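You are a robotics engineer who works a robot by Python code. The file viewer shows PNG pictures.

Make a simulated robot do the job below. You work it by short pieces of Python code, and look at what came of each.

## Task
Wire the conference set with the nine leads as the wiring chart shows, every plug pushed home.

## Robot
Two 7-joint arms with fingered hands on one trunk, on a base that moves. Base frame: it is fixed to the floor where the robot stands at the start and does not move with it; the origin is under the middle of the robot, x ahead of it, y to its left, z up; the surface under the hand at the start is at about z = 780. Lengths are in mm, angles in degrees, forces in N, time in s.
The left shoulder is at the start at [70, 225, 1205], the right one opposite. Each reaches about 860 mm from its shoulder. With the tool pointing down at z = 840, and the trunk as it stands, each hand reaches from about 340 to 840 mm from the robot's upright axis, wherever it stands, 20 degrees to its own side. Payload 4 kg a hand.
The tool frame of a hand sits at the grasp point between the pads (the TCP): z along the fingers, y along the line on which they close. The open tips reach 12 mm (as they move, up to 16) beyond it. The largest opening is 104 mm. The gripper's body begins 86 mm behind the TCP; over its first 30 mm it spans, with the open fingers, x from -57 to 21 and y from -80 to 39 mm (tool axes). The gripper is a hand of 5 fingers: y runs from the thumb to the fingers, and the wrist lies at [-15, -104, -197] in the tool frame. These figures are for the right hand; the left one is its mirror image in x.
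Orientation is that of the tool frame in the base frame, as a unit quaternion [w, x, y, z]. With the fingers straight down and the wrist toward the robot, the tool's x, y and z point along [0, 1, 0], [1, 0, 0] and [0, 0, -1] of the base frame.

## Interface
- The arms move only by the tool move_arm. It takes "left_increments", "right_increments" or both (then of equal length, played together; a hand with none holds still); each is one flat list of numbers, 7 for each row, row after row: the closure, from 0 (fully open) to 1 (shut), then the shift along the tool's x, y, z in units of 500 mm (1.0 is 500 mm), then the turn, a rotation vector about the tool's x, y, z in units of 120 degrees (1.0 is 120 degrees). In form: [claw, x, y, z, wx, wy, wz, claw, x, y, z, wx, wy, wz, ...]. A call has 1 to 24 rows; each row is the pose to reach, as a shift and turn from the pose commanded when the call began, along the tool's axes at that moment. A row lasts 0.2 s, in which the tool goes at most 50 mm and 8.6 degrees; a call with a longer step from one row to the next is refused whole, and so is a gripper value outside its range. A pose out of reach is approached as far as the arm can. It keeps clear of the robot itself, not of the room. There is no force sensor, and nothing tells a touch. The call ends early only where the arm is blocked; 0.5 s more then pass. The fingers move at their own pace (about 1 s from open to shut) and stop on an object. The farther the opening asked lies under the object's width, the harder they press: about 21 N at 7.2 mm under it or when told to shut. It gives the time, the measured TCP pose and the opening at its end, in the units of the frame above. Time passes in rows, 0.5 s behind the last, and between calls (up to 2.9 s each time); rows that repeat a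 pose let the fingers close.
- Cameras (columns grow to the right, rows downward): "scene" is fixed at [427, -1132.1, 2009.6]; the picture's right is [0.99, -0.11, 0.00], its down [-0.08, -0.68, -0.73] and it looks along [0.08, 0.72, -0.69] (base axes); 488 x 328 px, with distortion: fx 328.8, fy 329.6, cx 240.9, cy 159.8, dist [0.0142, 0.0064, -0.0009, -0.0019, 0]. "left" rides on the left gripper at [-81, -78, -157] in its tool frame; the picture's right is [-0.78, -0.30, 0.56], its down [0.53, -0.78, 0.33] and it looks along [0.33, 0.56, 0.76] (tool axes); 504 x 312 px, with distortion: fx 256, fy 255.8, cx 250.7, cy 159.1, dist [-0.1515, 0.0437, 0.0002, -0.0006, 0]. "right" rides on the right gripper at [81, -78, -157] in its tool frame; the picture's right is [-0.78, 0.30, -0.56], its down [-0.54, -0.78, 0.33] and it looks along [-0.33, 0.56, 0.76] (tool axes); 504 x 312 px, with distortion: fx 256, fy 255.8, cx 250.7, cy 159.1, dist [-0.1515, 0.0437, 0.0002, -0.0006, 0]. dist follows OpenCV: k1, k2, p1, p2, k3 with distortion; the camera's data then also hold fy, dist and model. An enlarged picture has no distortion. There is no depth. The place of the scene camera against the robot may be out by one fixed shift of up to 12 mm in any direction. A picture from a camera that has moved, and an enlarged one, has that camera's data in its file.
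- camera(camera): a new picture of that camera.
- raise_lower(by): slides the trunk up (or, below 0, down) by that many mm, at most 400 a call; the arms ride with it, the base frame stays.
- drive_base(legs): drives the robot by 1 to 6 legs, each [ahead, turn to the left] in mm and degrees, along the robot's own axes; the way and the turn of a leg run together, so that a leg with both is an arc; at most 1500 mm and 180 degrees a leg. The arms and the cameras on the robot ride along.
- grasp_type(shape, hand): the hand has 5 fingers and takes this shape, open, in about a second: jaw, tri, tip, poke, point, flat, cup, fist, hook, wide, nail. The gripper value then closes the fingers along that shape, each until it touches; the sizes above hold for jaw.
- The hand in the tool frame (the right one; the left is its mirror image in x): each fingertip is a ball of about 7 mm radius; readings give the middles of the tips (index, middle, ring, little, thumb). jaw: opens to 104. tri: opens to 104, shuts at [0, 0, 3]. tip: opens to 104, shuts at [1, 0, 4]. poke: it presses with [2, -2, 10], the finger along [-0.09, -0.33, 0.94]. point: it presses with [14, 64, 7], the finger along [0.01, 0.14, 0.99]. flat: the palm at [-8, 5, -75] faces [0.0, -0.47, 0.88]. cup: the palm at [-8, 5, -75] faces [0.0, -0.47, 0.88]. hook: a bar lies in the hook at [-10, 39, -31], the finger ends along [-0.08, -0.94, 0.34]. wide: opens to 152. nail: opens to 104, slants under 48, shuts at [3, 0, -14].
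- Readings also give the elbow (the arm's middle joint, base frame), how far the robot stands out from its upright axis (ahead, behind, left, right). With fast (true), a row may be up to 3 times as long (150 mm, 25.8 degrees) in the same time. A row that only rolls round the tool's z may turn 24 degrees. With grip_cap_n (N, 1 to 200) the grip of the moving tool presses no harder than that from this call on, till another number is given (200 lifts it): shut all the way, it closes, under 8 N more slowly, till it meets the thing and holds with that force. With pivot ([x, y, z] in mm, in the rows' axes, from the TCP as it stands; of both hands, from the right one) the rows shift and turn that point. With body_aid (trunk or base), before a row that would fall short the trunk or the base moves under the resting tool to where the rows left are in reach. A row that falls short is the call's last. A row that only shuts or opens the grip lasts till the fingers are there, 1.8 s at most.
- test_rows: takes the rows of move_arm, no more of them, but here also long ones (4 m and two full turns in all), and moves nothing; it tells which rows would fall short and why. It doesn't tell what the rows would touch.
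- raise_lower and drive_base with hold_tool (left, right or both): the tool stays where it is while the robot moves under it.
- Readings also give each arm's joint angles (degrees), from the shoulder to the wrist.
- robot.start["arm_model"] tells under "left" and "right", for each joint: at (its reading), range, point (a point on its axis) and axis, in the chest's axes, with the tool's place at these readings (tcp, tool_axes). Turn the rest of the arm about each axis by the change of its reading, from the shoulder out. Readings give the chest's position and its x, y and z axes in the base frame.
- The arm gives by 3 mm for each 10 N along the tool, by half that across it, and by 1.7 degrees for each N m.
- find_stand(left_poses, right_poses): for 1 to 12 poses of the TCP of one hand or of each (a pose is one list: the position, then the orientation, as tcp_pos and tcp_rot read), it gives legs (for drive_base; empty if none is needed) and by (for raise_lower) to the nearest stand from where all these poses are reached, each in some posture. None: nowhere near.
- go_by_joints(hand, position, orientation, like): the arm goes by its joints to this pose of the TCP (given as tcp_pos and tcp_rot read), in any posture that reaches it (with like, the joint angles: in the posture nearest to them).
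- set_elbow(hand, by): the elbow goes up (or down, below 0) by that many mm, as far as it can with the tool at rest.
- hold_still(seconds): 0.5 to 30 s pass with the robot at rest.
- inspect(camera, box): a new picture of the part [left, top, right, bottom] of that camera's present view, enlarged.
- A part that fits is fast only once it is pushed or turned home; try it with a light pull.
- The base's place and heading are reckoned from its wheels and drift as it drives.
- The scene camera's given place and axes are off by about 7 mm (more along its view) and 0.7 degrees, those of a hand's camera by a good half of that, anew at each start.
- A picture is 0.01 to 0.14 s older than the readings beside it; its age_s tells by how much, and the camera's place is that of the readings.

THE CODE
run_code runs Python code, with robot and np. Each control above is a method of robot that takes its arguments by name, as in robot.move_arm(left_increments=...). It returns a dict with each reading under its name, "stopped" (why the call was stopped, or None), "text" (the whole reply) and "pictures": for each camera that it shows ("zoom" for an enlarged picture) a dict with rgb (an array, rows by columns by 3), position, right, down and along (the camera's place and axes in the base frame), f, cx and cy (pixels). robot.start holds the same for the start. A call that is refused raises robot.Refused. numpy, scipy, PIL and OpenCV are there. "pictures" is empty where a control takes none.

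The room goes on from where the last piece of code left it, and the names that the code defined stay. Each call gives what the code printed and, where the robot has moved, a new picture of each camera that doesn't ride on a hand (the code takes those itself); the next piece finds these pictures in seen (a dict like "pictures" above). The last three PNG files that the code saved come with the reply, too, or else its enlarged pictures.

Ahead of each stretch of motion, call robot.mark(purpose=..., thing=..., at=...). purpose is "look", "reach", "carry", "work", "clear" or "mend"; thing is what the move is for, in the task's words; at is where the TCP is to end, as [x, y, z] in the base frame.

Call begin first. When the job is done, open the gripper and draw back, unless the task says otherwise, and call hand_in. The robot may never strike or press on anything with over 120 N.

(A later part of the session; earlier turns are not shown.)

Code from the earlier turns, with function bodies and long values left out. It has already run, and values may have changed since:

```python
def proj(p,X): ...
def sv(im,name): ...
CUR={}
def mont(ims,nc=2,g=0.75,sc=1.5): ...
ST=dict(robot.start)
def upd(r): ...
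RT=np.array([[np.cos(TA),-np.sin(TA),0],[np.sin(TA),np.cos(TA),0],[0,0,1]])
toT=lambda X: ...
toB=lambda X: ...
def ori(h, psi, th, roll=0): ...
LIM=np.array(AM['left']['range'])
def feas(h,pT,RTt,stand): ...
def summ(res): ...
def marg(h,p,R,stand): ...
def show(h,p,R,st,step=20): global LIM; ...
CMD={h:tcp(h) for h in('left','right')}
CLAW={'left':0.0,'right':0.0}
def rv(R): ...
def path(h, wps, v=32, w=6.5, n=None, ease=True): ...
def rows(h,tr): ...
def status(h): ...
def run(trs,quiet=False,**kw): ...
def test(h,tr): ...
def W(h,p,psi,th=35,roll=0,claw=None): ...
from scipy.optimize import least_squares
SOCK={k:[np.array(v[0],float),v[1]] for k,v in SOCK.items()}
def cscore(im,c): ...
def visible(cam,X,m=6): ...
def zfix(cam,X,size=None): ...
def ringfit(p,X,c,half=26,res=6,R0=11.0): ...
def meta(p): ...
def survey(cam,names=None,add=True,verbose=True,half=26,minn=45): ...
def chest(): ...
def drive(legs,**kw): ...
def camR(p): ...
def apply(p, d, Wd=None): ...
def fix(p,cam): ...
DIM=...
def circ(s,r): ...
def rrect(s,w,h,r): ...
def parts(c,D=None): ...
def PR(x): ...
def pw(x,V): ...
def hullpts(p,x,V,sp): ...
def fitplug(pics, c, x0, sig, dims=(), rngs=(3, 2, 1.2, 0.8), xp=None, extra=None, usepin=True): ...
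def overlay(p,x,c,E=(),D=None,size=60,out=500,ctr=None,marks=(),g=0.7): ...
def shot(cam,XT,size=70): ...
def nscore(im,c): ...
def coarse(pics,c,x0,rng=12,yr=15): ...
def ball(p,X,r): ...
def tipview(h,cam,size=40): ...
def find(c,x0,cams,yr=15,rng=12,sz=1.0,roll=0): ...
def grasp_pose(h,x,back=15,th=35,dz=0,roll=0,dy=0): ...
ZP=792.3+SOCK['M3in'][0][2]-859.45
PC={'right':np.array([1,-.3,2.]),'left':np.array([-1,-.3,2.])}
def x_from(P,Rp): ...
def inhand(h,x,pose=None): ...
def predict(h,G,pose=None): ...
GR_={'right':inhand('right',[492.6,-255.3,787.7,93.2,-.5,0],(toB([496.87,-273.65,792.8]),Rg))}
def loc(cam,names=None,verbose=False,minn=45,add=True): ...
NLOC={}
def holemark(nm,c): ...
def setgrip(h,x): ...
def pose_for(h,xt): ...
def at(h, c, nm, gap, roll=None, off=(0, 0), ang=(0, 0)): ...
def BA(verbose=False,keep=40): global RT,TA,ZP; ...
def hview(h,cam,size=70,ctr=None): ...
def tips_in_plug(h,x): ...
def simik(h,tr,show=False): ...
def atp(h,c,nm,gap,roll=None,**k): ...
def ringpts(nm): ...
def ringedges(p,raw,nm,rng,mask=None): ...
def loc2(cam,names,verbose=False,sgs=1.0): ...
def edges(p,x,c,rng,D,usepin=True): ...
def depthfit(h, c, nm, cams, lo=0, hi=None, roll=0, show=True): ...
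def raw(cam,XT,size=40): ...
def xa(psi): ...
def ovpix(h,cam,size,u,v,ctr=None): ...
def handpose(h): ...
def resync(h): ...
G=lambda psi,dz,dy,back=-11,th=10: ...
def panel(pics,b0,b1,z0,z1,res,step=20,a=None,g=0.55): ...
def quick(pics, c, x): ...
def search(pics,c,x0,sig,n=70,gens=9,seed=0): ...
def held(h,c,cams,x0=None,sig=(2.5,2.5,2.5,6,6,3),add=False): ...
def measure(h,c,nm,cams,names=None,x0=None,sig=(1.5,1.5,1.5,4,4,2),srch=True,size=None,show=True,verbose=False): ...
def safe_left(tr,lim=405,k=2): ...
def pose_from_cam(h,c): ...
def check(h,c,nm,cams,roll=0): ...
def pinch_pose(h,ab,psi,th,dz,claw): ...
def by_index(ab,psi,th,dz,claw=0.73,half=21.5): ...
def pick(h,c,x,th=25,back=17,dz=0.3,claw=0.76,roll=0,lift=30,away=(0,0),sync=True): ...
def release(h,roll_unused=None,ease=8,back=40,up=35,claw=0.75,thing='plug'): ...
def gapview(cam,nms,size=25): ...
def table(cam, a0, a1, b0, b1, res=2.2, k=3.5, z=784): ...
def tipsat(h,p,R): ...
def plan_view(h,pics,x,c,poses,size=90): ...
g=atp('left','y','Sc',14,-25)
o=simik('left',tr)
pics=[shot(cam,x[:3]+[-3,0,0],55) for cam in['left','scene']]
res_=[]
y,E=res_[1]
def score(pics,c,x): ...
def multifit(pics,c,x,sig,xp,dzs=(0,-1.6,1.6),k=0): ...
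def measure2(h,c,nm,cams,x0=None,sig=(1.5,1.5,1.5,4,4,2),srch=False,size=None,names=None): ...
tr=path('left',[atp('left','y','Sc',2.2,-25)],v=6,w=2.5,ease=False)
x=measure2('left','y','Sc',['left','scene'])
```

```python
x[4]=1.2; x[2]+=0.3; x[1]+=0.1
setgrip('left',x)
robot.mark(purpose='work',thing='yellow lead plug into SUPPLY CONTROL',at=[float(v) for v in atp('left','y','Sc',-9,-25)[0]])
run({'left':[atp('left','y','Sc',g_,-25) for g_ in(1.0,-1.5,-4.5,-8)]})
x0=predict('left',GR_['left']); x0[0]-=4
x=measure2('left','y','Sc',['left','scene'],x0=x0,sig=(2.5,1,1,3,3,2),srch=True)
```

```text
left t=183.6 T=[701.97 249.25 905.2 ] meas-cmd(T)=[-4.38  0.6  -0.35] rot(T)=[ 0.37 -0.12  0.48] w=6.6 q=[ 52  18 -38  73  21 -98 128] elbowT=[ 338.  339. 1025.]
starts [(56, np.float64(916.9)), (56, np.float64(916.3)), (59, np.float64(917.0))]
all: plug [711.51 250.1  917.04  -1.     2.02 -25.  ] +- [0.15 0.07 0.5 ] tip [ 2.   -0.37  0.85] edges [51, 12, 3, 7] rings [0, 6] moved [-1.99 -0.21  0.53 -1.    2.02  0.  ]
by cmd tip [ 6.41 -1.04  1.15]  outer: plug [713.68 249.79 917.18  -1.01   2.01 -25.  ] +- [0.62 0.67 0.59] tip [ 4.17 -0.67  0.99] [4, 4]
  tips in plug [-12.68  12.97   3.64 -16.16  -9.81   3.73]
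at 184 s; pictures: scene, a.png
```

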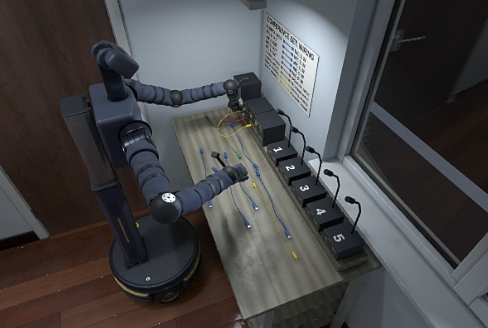

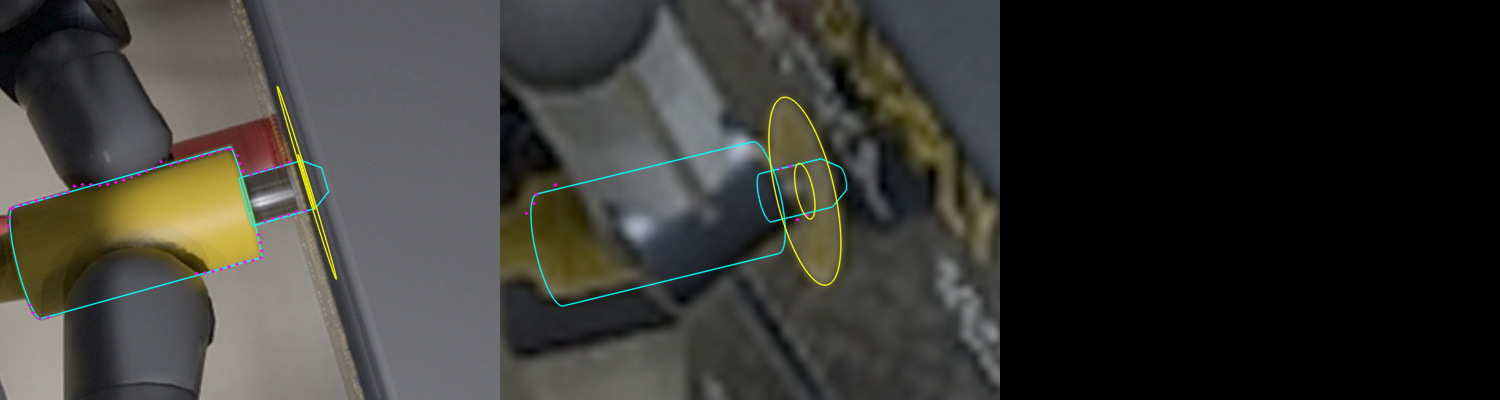

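```python
run({'left':[atp('left','y','Sc',g_,-25) for g_ in(-11,-14,-17,-20)]})
run({'left':[atp('left','y','Sc',g_,-25) for g_ in(-23.5,)]})
loc2('scene',['Sc','Sr','Rpw','Rin','Crec','Cmics']); sv(raw('scene',SOCK['Sc'][0]-[12,0,0],60),'a.png')
```

```text
left t=185.2 T=[709.18 247.14 904.9 ] meas-cmd(T)=[-9.17 -1.51 -0.65] rot(T)=[ 0.37 -0.12  0.48] w=6.5 q=[ 54  17 -38  69  21 -97 127] elbowT=[ 345.  330. 1030.]
left t=185.9 T=[712.91 246.82 905.  ] meas-cmd(T)=[-8.94 -1.82 -0.55] rot(T)=[-0.1   0.15 -0.04] w=6.6 q=[ 54  17 -38  68  21 -96 126] elbowT=[ 344.  332. 1032.]
at 186 s; pictures: scene, a.png
```

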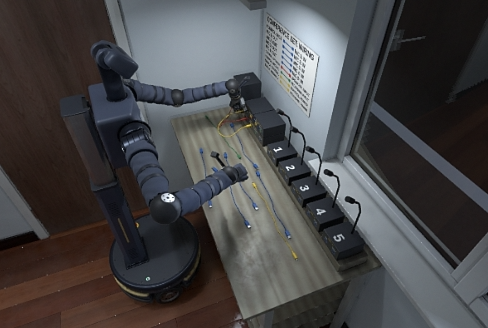

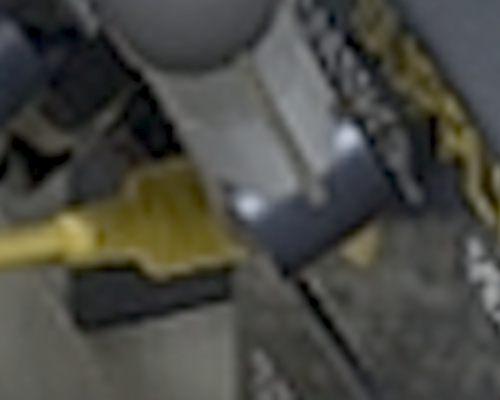

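```python
release('left',back=46,up=30,thing='yellow plug in SUPPLY CONTROL')
x=check('left','y','Sc',['left','scene']); gapview('left',['Sc','Cpw'])
for cam in['scene','right']: loc(cam,add=False)
sv(table('scene',330,720,-200,480,k=6),'c.png')
```

```text
left t=188.5 T=[666.68 259.82 933.7 ] meas-cmd(T)=[-1.17 -0.67  0.59] rot(T)=[0.09 0.06 0.14] w=26.7 q=[  50   23  -36   85   24 -106  129] elbowT=[ 321.  368. 1022.]
Sc gap face-panel 0.97 +- 0.14 lat [0.12 0.16] ang [-4.03 -1.34  0.  ] [62, 0, 44, 0]
at 189 s; pictures: scene, a.png, b.png, c.png
```

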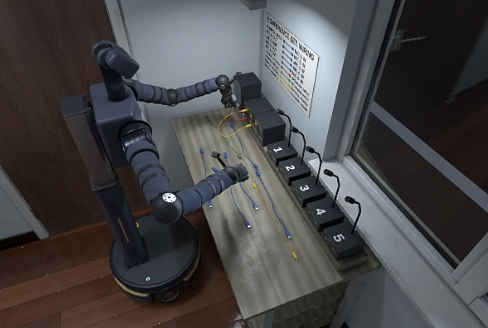

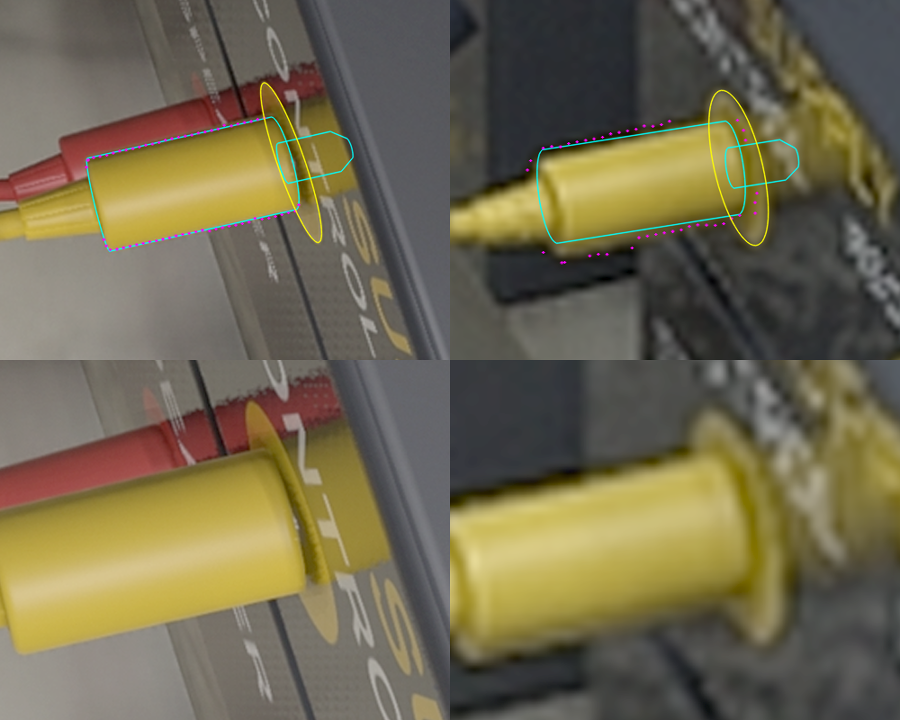

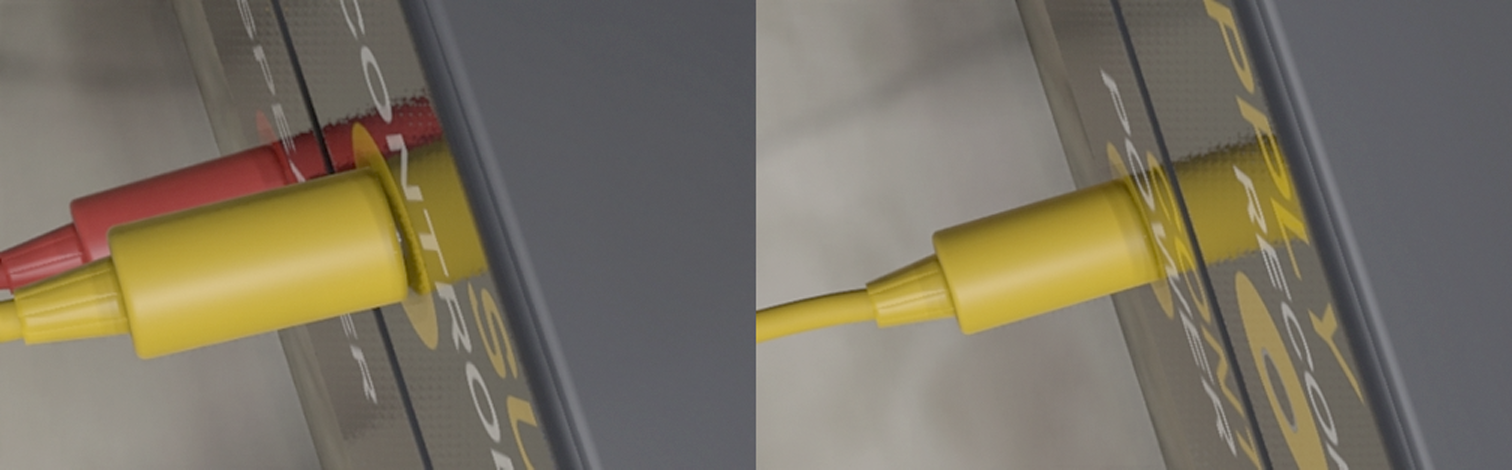

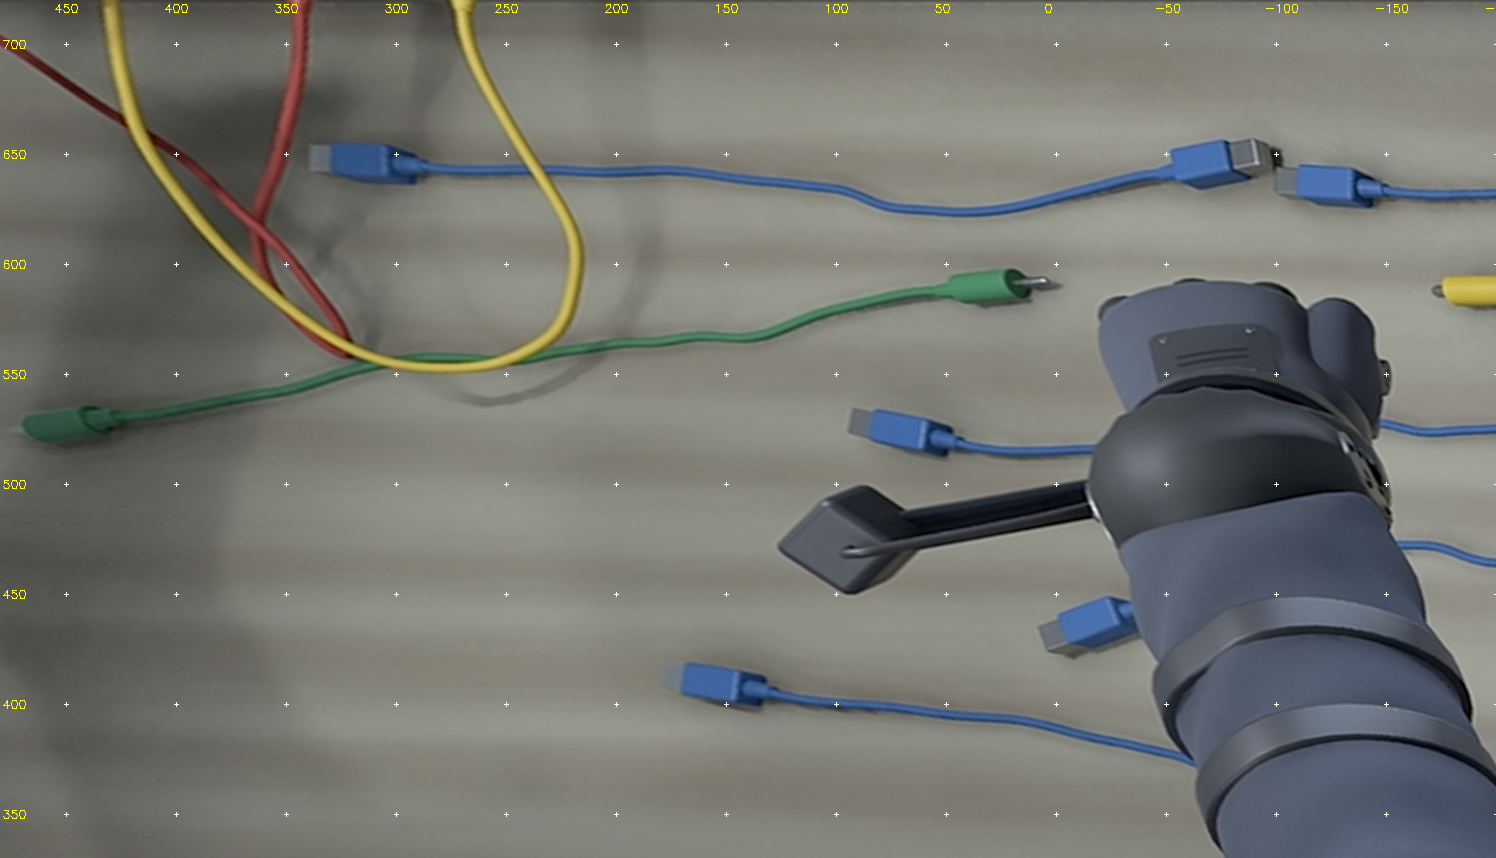

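```python
p,R=at('left','y','Sc',-7.5,-25,off=(1.2,0.3))
u=-R[:,2]-(-R[:,2]@RT[:,0])*RT[:,0]; u/=np.linalg.norm(u)
robot.mark(purpose='mend',thing='yellow lead plug in SUPPLY CONTROL',at=[float(v) for v in p+toB([9,0,0])])
tr=path('left',[(p+toB([-6,0,0])+u*10,R,0.75),(p,R,0.75)],v=14,ease=False)+[(p,R,1.0)]
tr+=[atp('left','y','Sc',g_,-25,off=(1.0,0.3),ang=(a_,0)) for g_,a_ in((-10,1.5),(-13,3),(-16,4.5),(-19,5.5),(-21.5,6))]
run({'left':tr},grip_cap_n=200)
loc2('left',['Sc','Sr','Rpw','Rin','Crec','Cmics']); loc2('scene',['Sc','Sr','Rpw','Rin','Crec','Cmics'])
sv(mont([raw(k,SOCK['Sc'][0]-[12,0,0],60) for k in('left','scene')],2,1,1.4),'a.png')
```

```text
left t=192.3 T=[709.08 247.16 906.9 ] meas-cmd(T)=[-11.01  -1.33   1.05] rot(T)=[ 0.37  0.27 -0.08] w=5.5 q=[ 55  15 -38  68  19 -99 132] elbowT=[ 349.  326. 1034.]
at 192 s; pictures: scene, a.png
```

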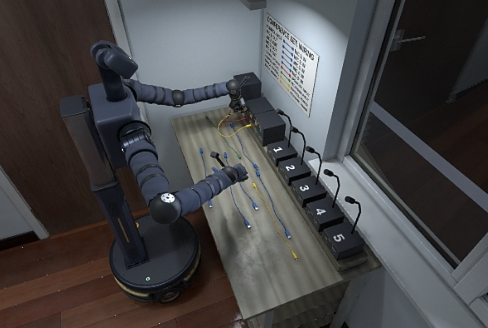

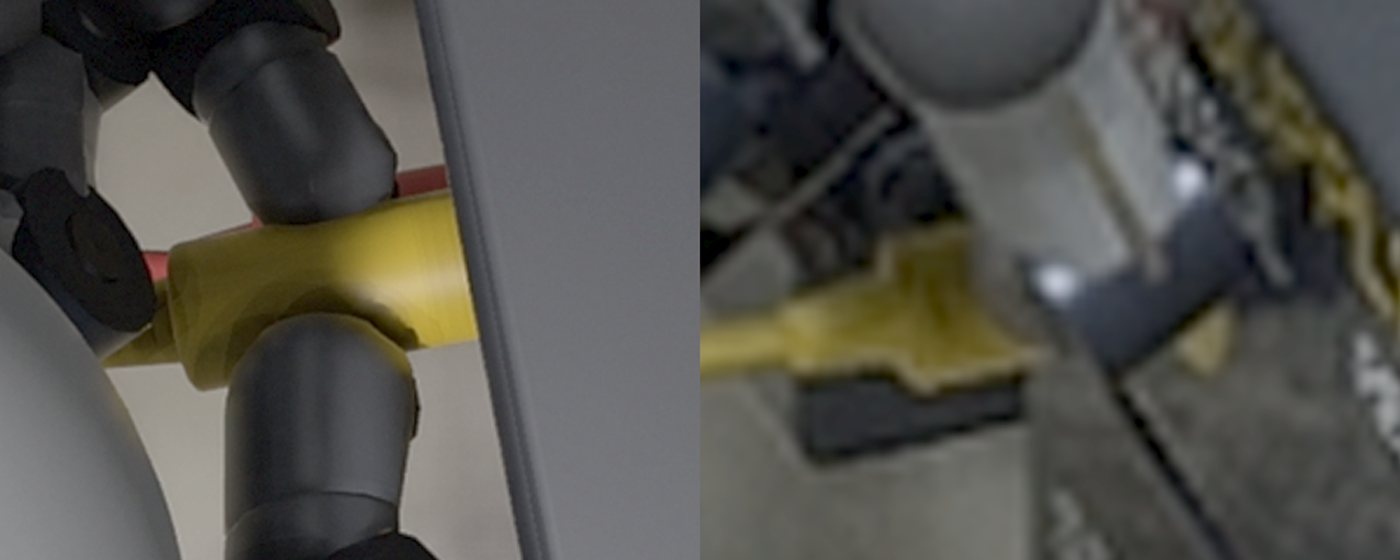

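```python
release('left',ease=9,back=44,up=30,thing='yellow plug in SUPPLY CONTROL')
x=check('left','y','Sc',['left','scene']); gapview('left',['Sc','Cpw'])
```

```text
left t=194.8 T=[665.47 259.91 932.  ] meas-cmd(T)=[-1.62  0.9  -1.94] rot(T)=[0.11 0.16 0.02] w=25.7 q=[  50   22  -36   84   21 -108  134] elbowT=[ 325.  357. 1021.]
Sc gap face-panel 0.58 +- 0.13 lat [-0.15  0.91] ang [-0.55 -1.83  0.  ] [62, 0, 39, 0]
at 195 s; pictures: scene, a.png, b.png
```

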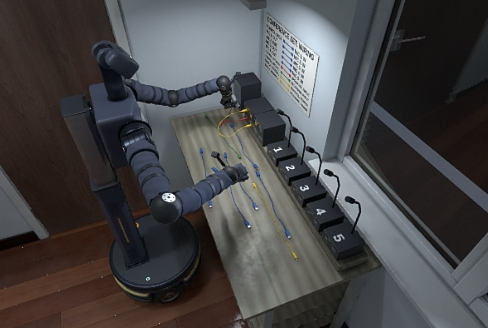

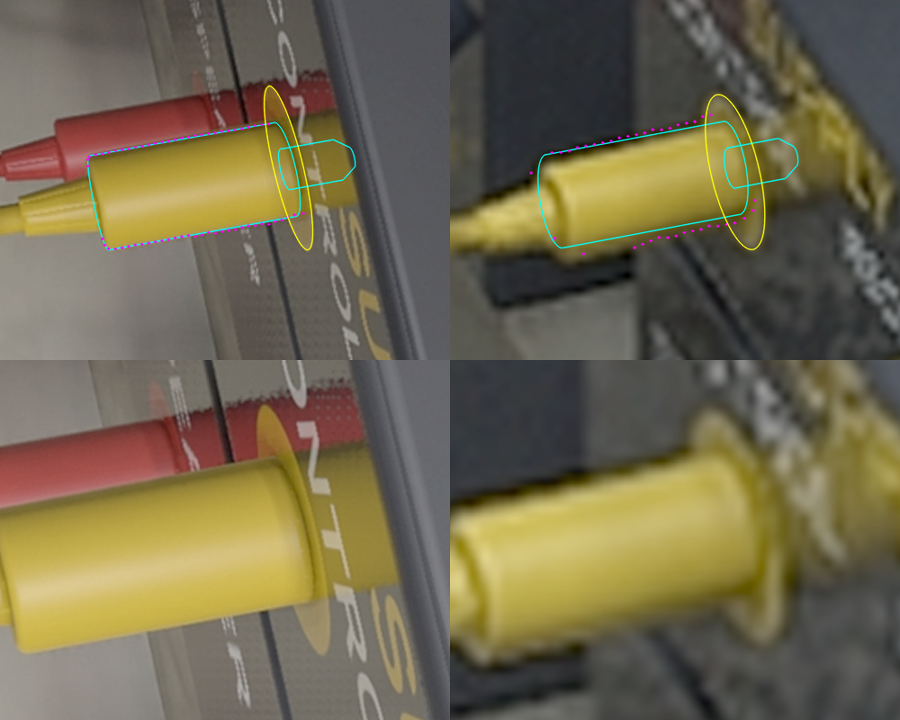

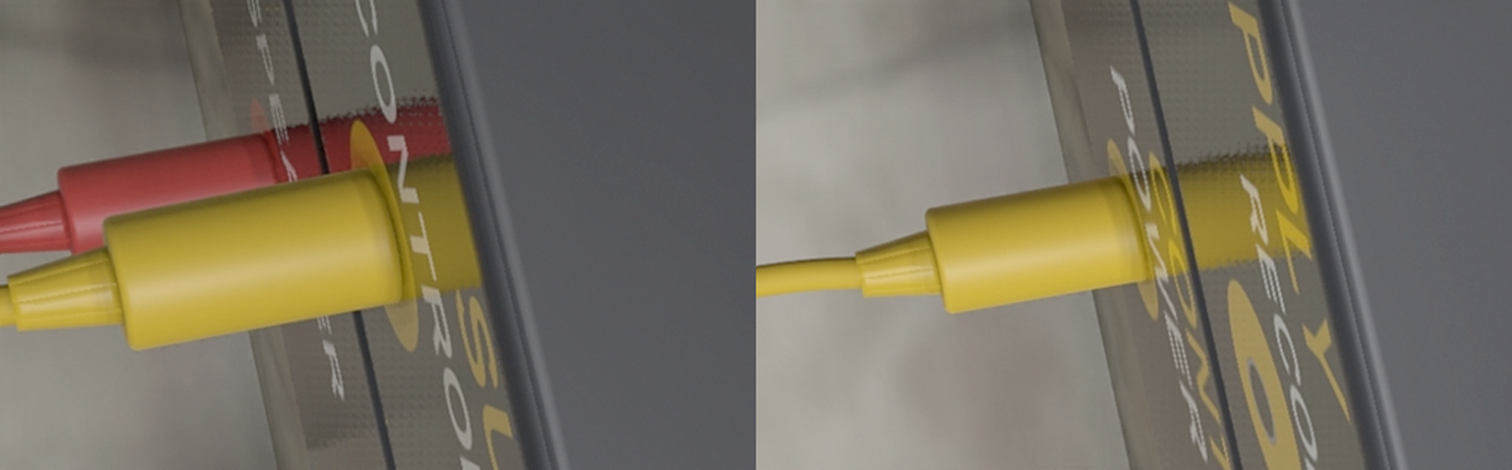

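```python
PC['right']=np.array([1.8,0.2,-14.6])
status('right'); print(ST['robot x, y, heading'],ST['stands out'],LIM)
```

```text
right t=194.8 T=[ 450.53 -250.4   949.4 ] meas-cmd(T)=[-1.19 -0.63 -1.8 ] rot(T)=[0. 0. 0.] w=31.2 q=[ 12  93 -32 122 110 -31   4] elbowT=[ 148. -545. 1214.]
[23.2, 6.8, 17.7] [661.0, 270.0, 414.0, 622.0] [[ -66.  170.]
 [ -23.  147.]
 [-147.  147.]
 [   2.  144.]
 [-164.  164.]
 [-115.  115.]
 [-172.  172.]]
at 195 s; pictures: none, as the robot has not moved
```

```python
def mp(h,a,b,psi,st,th=25,z=None,roll=0):
    R=ori(h,psi,th,roll); P=np.array([a,b,787.4 if z is None else z]); return marg(h,P-R@PC[h],R,st)
print(toT(ST['chest position']))
for hd in(2,10):
    st=(24,1,hd,1204); print('right picks, heading',hd)
    for a in(440,500,560,640): print(a,[[mp('right',a,b,ps,st) for ps in(70,100)] for b in(-50,100,200,280,350)])
for hd in(-4,0,2,4,8,12):
    st=(24,1,hd,1204)
    print(hd,'L Cmics',mp('left',708,44.6,0,st,z=854),mp('left',708,44.6,6,st,z=854),mp('left',708,44.6,0,st,z=854,th=15),'R Cmics',mp('right',708,44.6,0,st,z=854),'R M1in',mp('right',708,-72,0,st,z=854),mp('right',708,-72,-6,st,z=854),'R Rin',[mp('right',708,48,-5,st,z=916,roll=r_) for r_ in(10,25,40)],'L Crec',[mp('left',708,114,5,st,z=854,roll=r_) for r_ in(0,-20)])
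```

```text
[  26.53    2.23 1205.2 ]
right picks, heading 2
440 [[23, 26], [31, 38], [17, 27], [2, 13], [None, None]]
500 [[31, 36], [34, 43], [16, 26], [None, 11], [None, None]]
560 [[42, 47], [32, 40], [14, 23], [None, 7], [None, None]]
640 [[46, 41], [28, 33], [8, 15], [None, None], [None, None]]
right picks, heading 10
440 [[19, 21], [31, 32], [24, 35], [10, 21], [None, 8]]
500 [[26, 30], [35, 41], [25, 35], [10, 21], [None, 7]]
560 [[35, 41], [41, 50], [24, 33], [8, 19], [None, 2]]
640 [[50, 46], [39, 40], [21, 28], [None, 10], [None, None]]
-4 L Cmics 18 15 12 R Cmics None R M1in 9 None R Rin [None, 2, 13] L Crec [16, 20]
0 L Cmics 11 3 None R Cmics None R M1in 18 13 R Rin [None, 11, 16] L Crec [19, 23]
2 L Cmics 6 None None R Cmics None R M1in 20 18 R Rin [None, 14, 17] L Crec [18, 24]
4 L Cmics None None None R Cmics None R M1in 18 16 R Rin [6, 16, 18] L Crec [14, 25]
8 L Cmics None None None R Cmics 4 R M1in 15 13 R Rin [14, 15, 19] L Crec [2, 20]
12 L Cmics None None None R Cmics 15 R M1in 13 10 R Rin [10, 12, 16] L Crec [None, 12]
at 195 s; pictures: none, as the robot has not moved
```

```python
def angs(h,R=None):
    R=RT.T@(CMD[h][1] if R is None else R)
    f=least_squares(lambda y:rv(ori(h,*y).T@R),[60 if h=='right' else -40,35,0]); return f.x.round(1)
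print(angs('right'),angs('left'))
for cam in['left','right','scene']: loc(cam,add=False)
xG,ims=find('g',[592,19,ZP,-87],['right','scene'],yr=10,rng=6); sv(mont(ims,2,1,1.2),'a.png')
pg,Rg=grasp_pose('left',xG,16.5,22)
trL=path('left',[W('left',[615,150,945],-30,24,-12,.76),(pg+toB([0,15,75]),Rg,.76),(pg+[0,0,26],Rg,.76)]); o=simik('left',trL)
sv_=CMD['left']; q_=ST['left_joint angles']
def simchain(h,trs,show=False):
    return simik(h,sum(trs,[]),show)
CMD['left']=(pg+[0,0,30],Rg)
tow=path('left',[W('left',[520,-20,880],-88,32),W('left',[410,-130,925],-90,40)]); CMD['left']=sv_
o=simchain('left',[trL,tow],True)
rp=W('right',[470,-470,965],*angs('right'),0.76); trR=path('right',[rp]); simik('right',trR)
```

```text
[112.   29.7   0.3] [ 10.2  23.1 -24.9]
plug [590.03  14.76 786.65 -85.36   0.71  -0.  ] +- [0.33 0.47 0.53 0.58 0.81 0.01] [70, 20, 53, 13]
left q min [  48.   22.  -75.   85.   22. -108.   81.] max [ 55.  29. -39. 105.  28. -56. 134.] elbow b max 388 z min 1003 end [  48.   25.  -75.   92.   22.  -56.   82.  307.  365. 1003.]
[663. 252. 936.] [  51   22  -39   85   23 -108  134] [ 326.  361. 1023.] [ 575.  216. 1138.]
[656. 238. 939.] [  52   24  -42   89   25 -107  133] [ 324.  367. 1026.] [ 564.  205. 1140.]
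[646. 221. 942.] [  52   25  -45   92   26 -107  131] [ 324.  373. 1029.] [ 549.  190. 1141.]
[637. 204. 943.] [  53   26  -49   95   28 -106  130] [ 324.  377. 1033.] [ 535.  177. 1141.]
[629. 188. 944.] [  54   27  -52   98   28 -105  127] [ 324.  380. 1037.] [ 523.  165. 1140.]
[622. 172. 945.] [  54   27  -54  100   28 -104  124] [ 326.  381. 1039.] [ 513.  154. 1139.]
[617. 157. 945.] [  55   27  -56  102   28 -102  121] [ 327.  381. 1041.] [ 504.  144. 1138.]
[613. 143. 945.] [  55   27  -58  103   28 -100  117] [ 328.  381. 1042.] [ 497.  137. 1135.]
[610. 129. 941.] [ 55  27 -59 104  28 -97 113] [ 327.  382. 1042.] [ 490.  133. 1130.]
[606. 116. 936.] [ 55  28 -61 105  28 -93 109] [ 325.  384. 1040.] [ 484.  130. 1122.]
[603. 103. 927.] [ 54  28 -62 105  28 -89 106] [ 323.  385. 1039.] [ 479.  127. 1112.]
[600.  91. 916.] [ 54  28 -64 105  27 -84 101] [ 320.  386. 1036.] [ 476.  126. 1099.]
[598.  79. 904.] [ 53  28 -66 104  27 -80  97] [ 318.  387. 1034.] [ 474.  124. 1085.]
[595.  68. 889.] [ 53  29 -68 103  27 -74  93] [ 315.  388. 1031.] [ 474.  123. 1069.]
[592.  57. 874.] [ 52  29 -70 102  27 -69  88] [ 314.  387. 1028.] [ 474.  122. 1052.]
[590.  47. 857.] [ 52  28 -72 100  27 -63  83] [ 313.  386. 1025.] [ 476.  122. 1035.]
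[588.  38. 837.] [ 51  27 -73  97  26 -60  81] [ 312.  380. 1019.] [ 477.  117. 1014.]
[589.  31. 812.] [ 49  25 -74  94  24 -57  81] [ 309.  370. 1009.] [477. 110. 989.]
[589.  27. 799.] [ 48  25 -75  92  22 -56  82] [ 307.  365. 1003.] [478. 106. 976.]
[582.  24. 813.] [ 48  25 -74  95  23 -57  82] [ 307.  369. 1006.] [471. 106. 988.]
[569.  16. 831.] [ 48  26 -73  99  23 -58  84] [ 304.  375. 1007.] [ 458.  105. 1003.]
[551.   4. 853.] [ 48  27 -72 105  23 -60  86] [ 301.  379. 1007.] [ 441.  102. 1020.]
[533. -10. 871.] [ 47  28 -72 109  23 -62  88] [ 298.  380. 1004.] [ 424.   98. 1033.]
[514. -25. 884.] [ 46  27 -71 113  22 -63  90] [ 296.  378. 1000.] [ 406.   90. 1042.]
[495. -42. 895.] [ 45  25 -71 116  20 -66  92] [296. 369. 994.] [ 387.   78. 1051.]
[475. -60. 906.] [ 44  23 -72 118  18 -69  94] [296. 358. 988.] [ 368.   64. 1058.]
[455. -81. 915.] [ 43  21 -73 120  15 -72  97] [297. 343. 980.] [ 349.   48. 1064.]
[ 434. -103.  921.] [ 42  17 -74 122  12 -74  99] [296. 324. 971.] [ 329.   31. 1067.]
[ 418. -121.  924.] [ 41  14 -75 122   9 -76 100] [294. 308. 964.] [ 313.   16. 1067.]
[ 410. -130.  925.] [ 40  13 -76 122   8 -76 101] [293. 300. 960.] [ 306.    8. 1066.]
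left q min [  40.   13.  -76.   85.    8. -108.   81.] max [ 55.  29. -39. 122.  28. -56. 134.] elbow b max 388 z min 960 end [ 40.  13. -76. 122.   8. -76. 101. 293. 300. 960.]
right q min [ 12.  94. -46.  84. 115. -57. -45.] max [ 23. 101. -33. 120. 150. -31.  -0.] elbow b max -545 z min 1222 end [  23.   98.  -45.   84.  150.  -57.  -45.  132. -546. 1238.]
at 195 s; pictures: a.png
```

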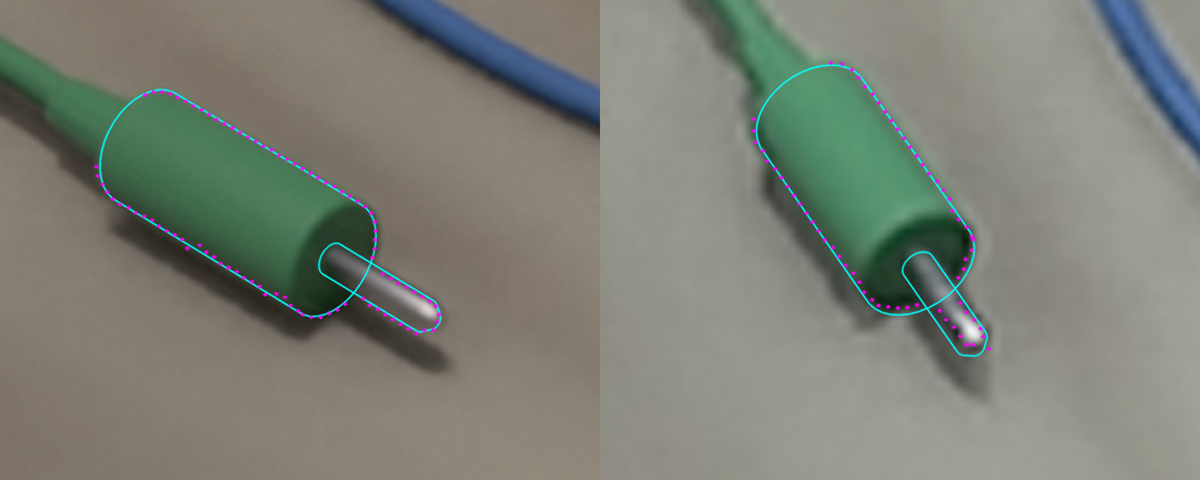

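```python
robot.mark(purpose='reach',thing='green lead, first plug',at=[float(v) for v in pg])
upd(robot.grasp_type(shape='nail',hand='right')); CLAW['right']=0.3
rp=W('right',[480,-450,975],105,33,0,0.76); trR=path('right',[rp],n=len(trL)); simik('right',trR)
run({'left':trL,'right':trR})
for cam in['left','right','scene']: loc(cam,add=False)
xG,ims=find('g',xG[:4],['left','right','scene'],yr=5,rng=3); sv(mont(ims,3,1,1),'a.png'); sv(table('left',500,680,-70,120,res=5,k=2.5),'b.png'); sv(CUR['right']['rgb'],'c.png')
```

```text
right q min [ 12.  93. -49.  89. 112. -51. -38.] max [ 26. 101. -32. 121. 153. -30.   3.] elbow b max -545 z min 1217 end [  26.   99.  -49.   89.  153.  -51.  -38.  125. -546. 1246.]
left t=200.7 T=[587.27  26.2  799.7 ] meas-cmd(T)=[-1.53 -1.2   0.57] rot(T)=[-0.21  0.27  0.1 ] w=24.9 q=[ 43  23 -67  92  21 -58  76] elbowT=[293. 356. 984.]
right t=200.7 T=[ 479.95 -449.47  973.1 ] meas-cmd(T)=[-0.05  0.53 -1.9 ] rot(T)=[-0.23  0.12 -0.02] w=24.9 q=[ 26 100 -49  89 153 -50 -39] elbowT=[ 128. -545. 1250.]
plug [590.05  14.2  787.29 -83.85  -1.76  -0.  ] +- [0.09 0.1  0.19 0.35 0.63 0.01] [54, 32, 71, 16, 55, 13]
at 201 s; pictures: scene, a.png, b.png, c.png
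```

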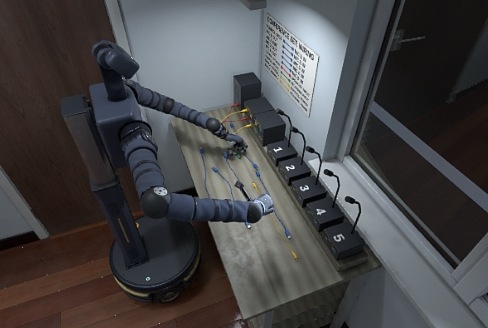

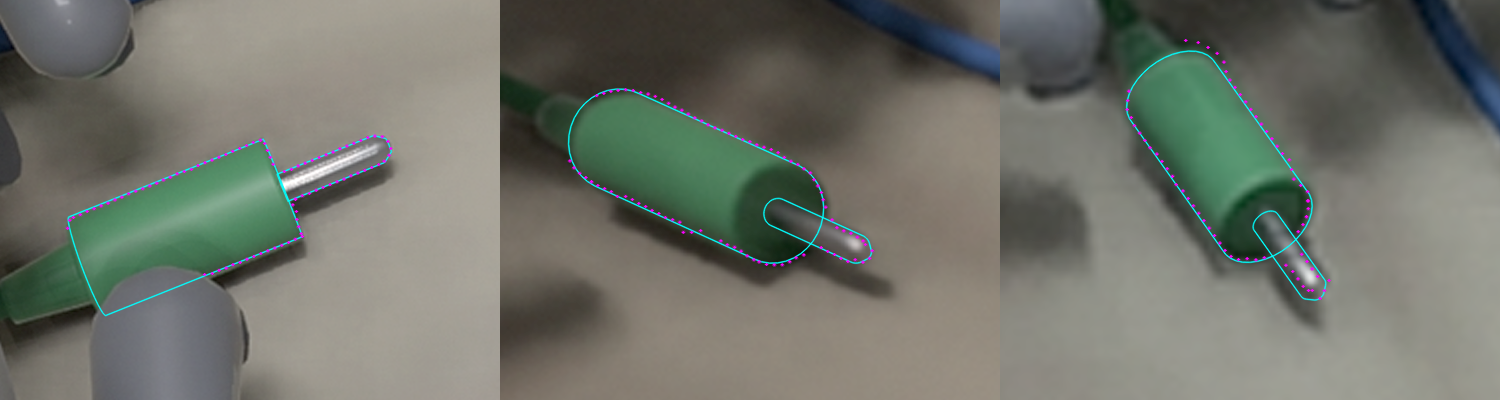

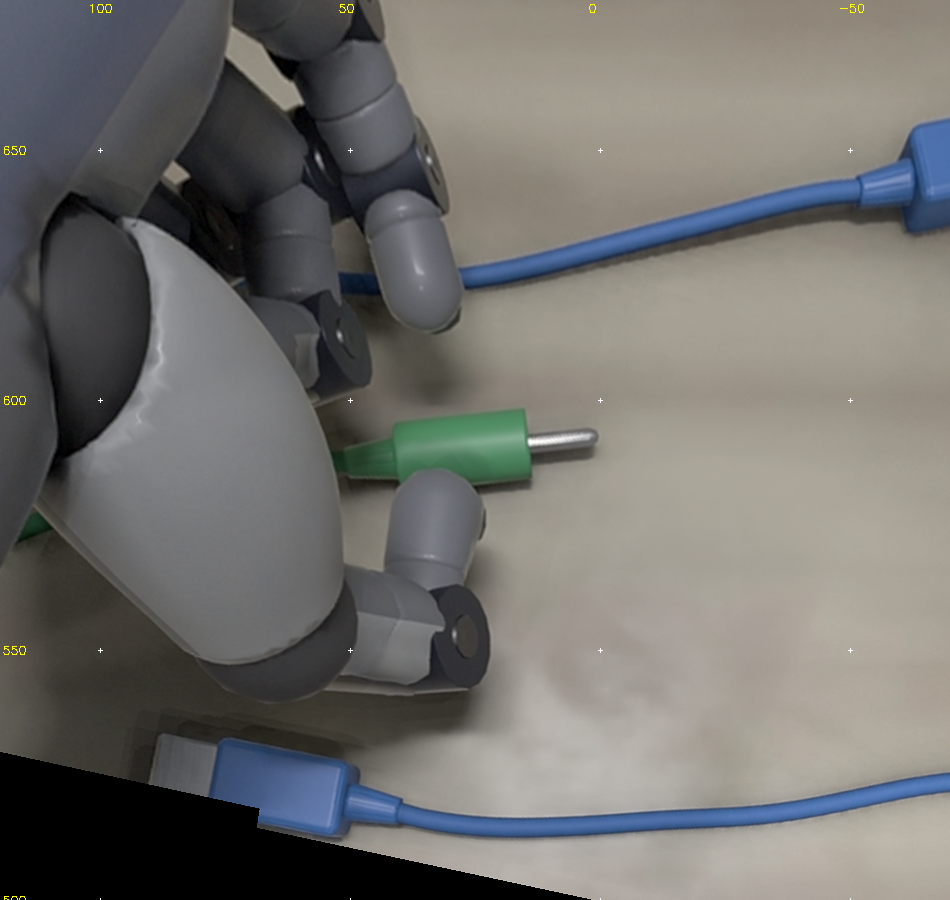

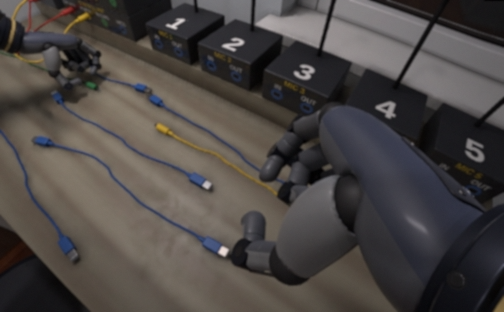

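```python
xG[4]=0
pick('left','g',xG,th=25,back=16.5,lift=32,away=(-6,-8))
x,ims=held('left','g',['left','right','scene']); sv(mont(ims,3,1,1),'a.png'); setgrip('left',x)
```

```text
left q min [ 40.  23. -67.  89.  18. -55.  78.] max [ 41.  23. -67.  91.  20. -52.  78.] elbow b max 356 z min 971 end [ 40.  23. -67.  89.  18. -52.  78. 281. 353. 971.]
left t=202.3 T=[590.43  25.21 774.6 ] meas-cmd(T)=[ 1.86 -0.86  0.95] rot(T)=[ 0.19 -0.16 -0.13] w=13.9 q=[ 40  22 -67  89  18 -52  78] elbowT=[279. 353. 971.]
[-3.0, 12.9, -13.3] [-2.8, -14.8, -15.8]
left t=203.6 T=[582.3   17.86 804.7 ] meas-cmd(T)=[-0.27 -0.21 -0.95] rot(T)=[ 0.27 -0.08 -0.15] w=6.4 q=[ 41  23 -66  94  19 -58  79] elbowT=[288. 356. 977.]
plug [581.02   7.1  816.64 -87.58  -0.06   0.  ] +- [0.08 0.09 0.14 0.38 0.61 0.01] [55, 32, 51, 8, 42, 13] moved [-3.03  0.9  -2.16 -3.73 -0.06  0.  ]
tips in plug [-13.88  10.62   2.83 -14.86 -11.68   2.68]
at 204 s; pictures: scene, a.png
```

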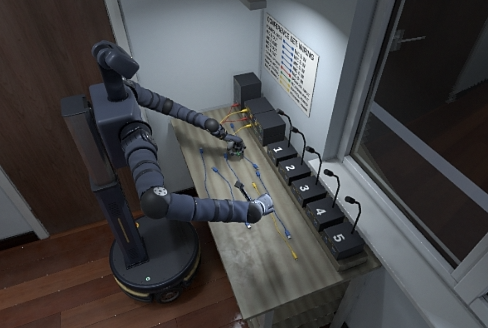

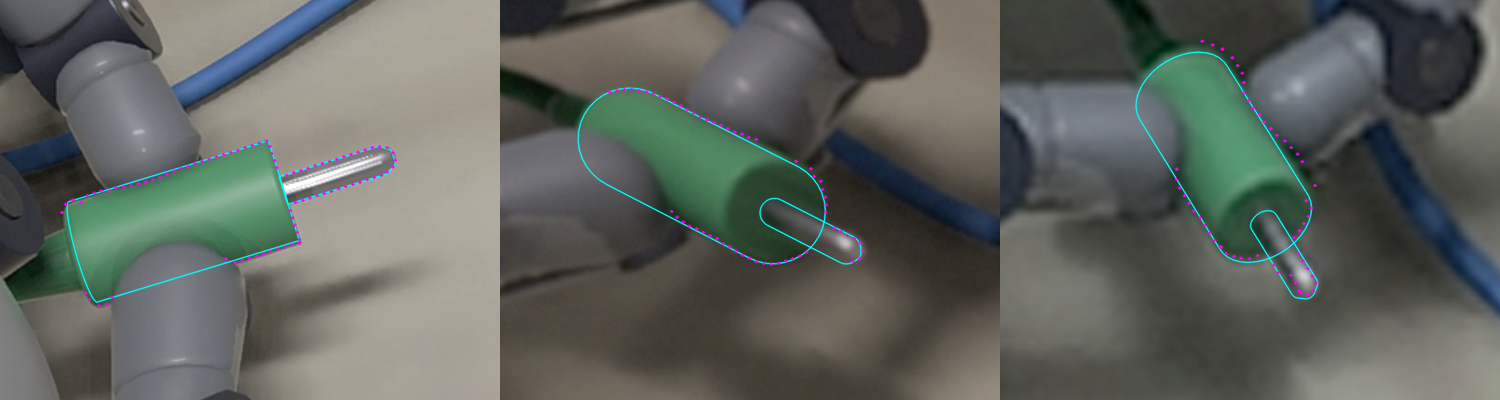

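```python
tow=path('left',[W('left',[490,-15,885],-90,32),W('left',[380,-115,925],-95,40)]); o=simik('left',tow)
robot.mark(purpose='carry',thing='green lead, drawn clear of the other leads',at=[float(v) for v in tow[-1][0]])
safe_left(tow,k=1)
for cam in['right','scene']: loc(cam,add=False)
sv(table('scene',330,720,-200,480,k=6),'c.png')
```

```text
left q min [ 33.  16. -72.  97.   9. -76.  79.] max [ 41.  28. -65. 128.  21. -58.  92.] elbow b max 382 z min 938 end [ 33.  16. -72. 128.   9. -76.  92. 259. 313. 938.]
left q min [ 33.  16. -72.  97.   9. -76.  79.] max [ 41.  28. -65. 128.  21. -58.  92.] elbow b max 382 z min 938 end [ 33.  16. -72. 128.   9. -76.  92. 259. 313. 938.]
left t=206.2 T=[ 379.75 -115.    921.8 ] meas-cmd(T)=[-0.25  0.   -3.2 ] rot(T)=[ 0.18 -0.15 -0.36] w=6.3 q=[ 33  16 -72 128   9 -75  91] elbowT=[257. 315. 936.]
at 206 s; pictures: scene, c.png
```

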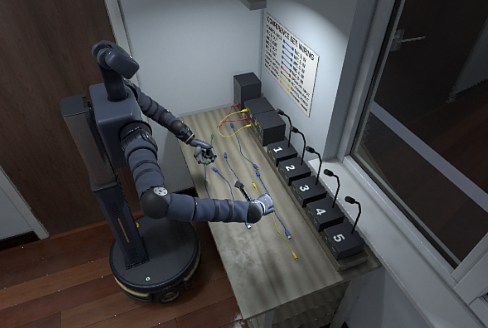

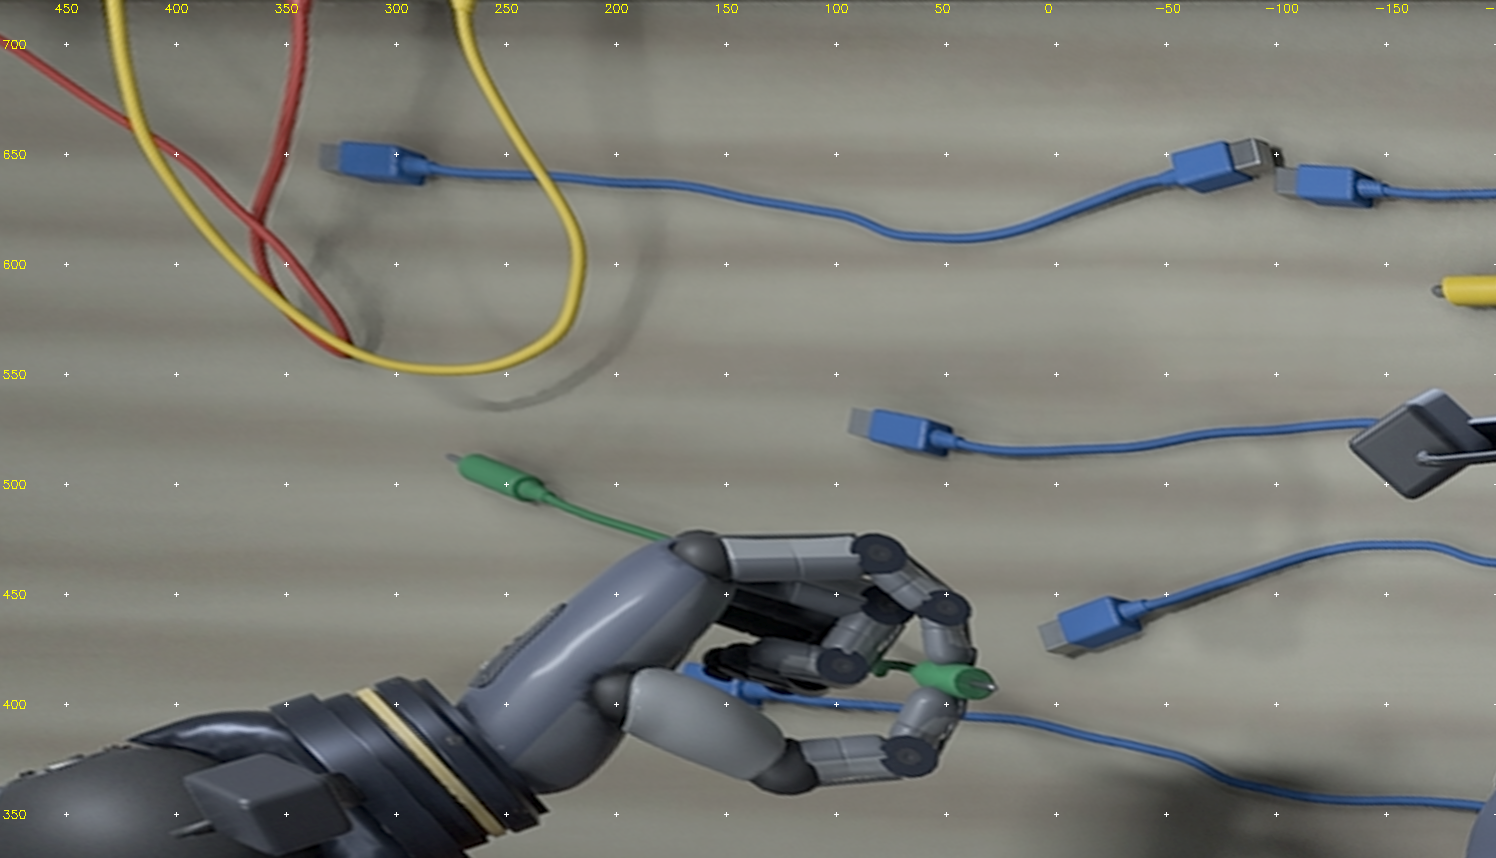

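```python
g=atp('left','g','Crec',14,-18)
tr=path('left',[W('left',[372,-172,925],-92,40)],ease=True)
c0=CMD['left']; CMD['left']=tr[-1][:2]
tr+=path('left',[W('left',[470,-110,925],-70,34,-4),W('left',[590,30,885],-30,27,-13),W('left',[650,103,850],-3,25,-17),g]); CMD['left']=c0
o=simik('left',tr); print(len(tr))
robot.mark(purpose='carry',thing='green lead plug to CONTROL RECORD',at=[float(v) for v in atp('left','g','Crec',2,-18)[0]])
if o[:,5].min()>-108 and o[:,8].max()<400:
    safe_left(tr,k=1)
    x=measure2('left','g','Crec',['left','scene','right'],srch=True,sig=(2,2,2,5,5,2))
```

```text
left q min [  32.   -3.  -76.   66.   -5. -103.   93.] max [ 45.  10. -36. 125.   5. -78. 131.] elbow b max 280 z min 928 end [ 45.  -3. -36.  66.  -5. -99. 131. 326. 215. 983.]
20
left q min [  32.   -3.  -76.   66.   -5. -103.   93.] max [ 45.  10. -36. 125.   5. -78. 131.] elbow b max 280 z min 928 end [ 45.  -3. -36.  66.  -5. -99. 131. 326. 215. 983.]
left t=210.8 T=[680.18 111.73 842.7 ] meas-cmd(T)=[ 0.25 -1.21 -0.15] rot(T)=[ 0.05 -0.08 -0.18] w=6.2 q=[ 46  -2 -40  66  -2 -99 134] elbowT=[332. 224. 986.]
starts [(132, np.float64(855.0)), (133, np.float64(854.8)), (114, np.float64(856.1))]
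all: plug [693.27 115.78 854.78   4.34   0.94 -18.  ] +- [0.08 0.05 0.12] tip [-11.58   2.39   1.08] edges [54, 31, 17, 20, 26, 14] rings [7, 7, 3] moved [2.46 1.35 0.85 4.34 0.94 0.  ]
  tips in plug [-14.32   9.55   2.31 -16.07 -12.54   2.57]
at 211 s; pictures: scene, a.png
```

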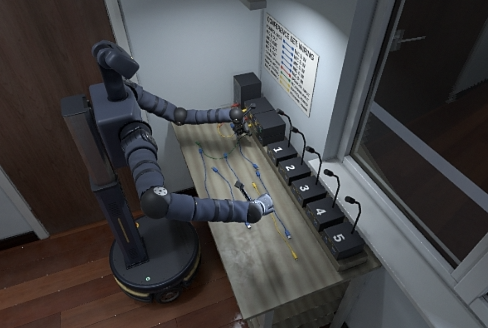

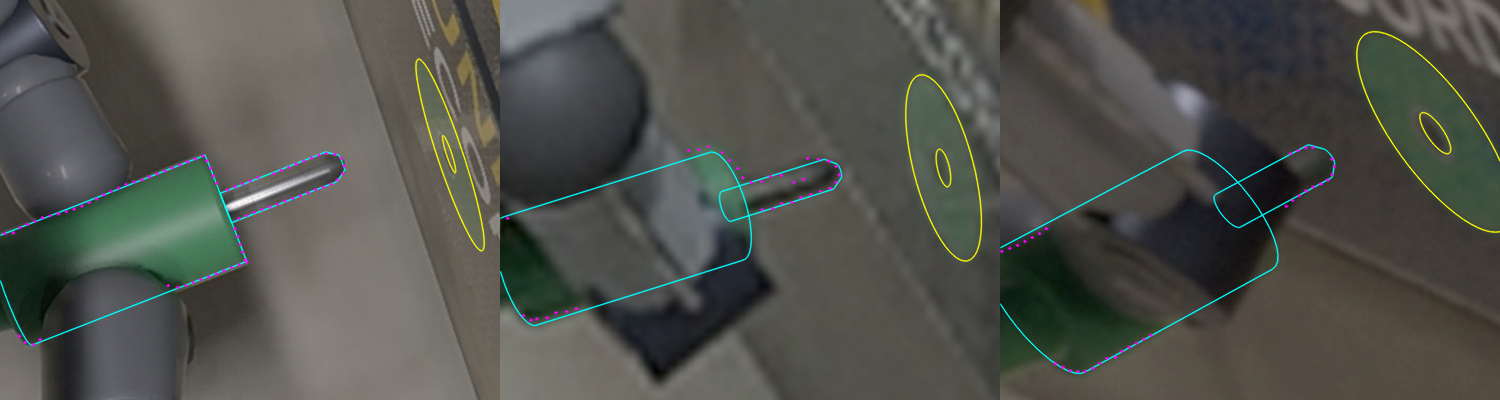

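```python
setgrip('left',x)
tr=path('left',[atp('left','g','Crec',2.2,-18)],v=6,w=2.5,ease=False); run({'left':tr})
x=measure2('left','g','Crec',['left','scene','right'])
```

```text
left t=211.8 T=[689.64 112.04 842.7 ] meas-cmd(T)=[ 0.74 -0.56  0.48] rot(T)=[-0.07 -0.03 -0.13] w=6.2 q=[ 47  -1 -40  63   0 -96 129] elbowT=[334. 227. 993.]
starts [(150, np.float64(853.9)), (146, np.float64(853.6)), (129, np.float64(855.1))]
all: plug [703.16 114.76 853.91   0.11   0.27 -18.  ] +- [0.07 0.05 0.1 ] tip [-1.65  0.36  0.04] edges [54, 32, 18, 21, 34, 18] rings [7, 7, 2] moved [ 0.55  0.33 -0.02  0.11  0.27 -0.  ]
  tips in plug [-14.27   9.7    3.09 -16.   -12.39   3.4 ]
at 212 s; pictures: scene, a.png
```

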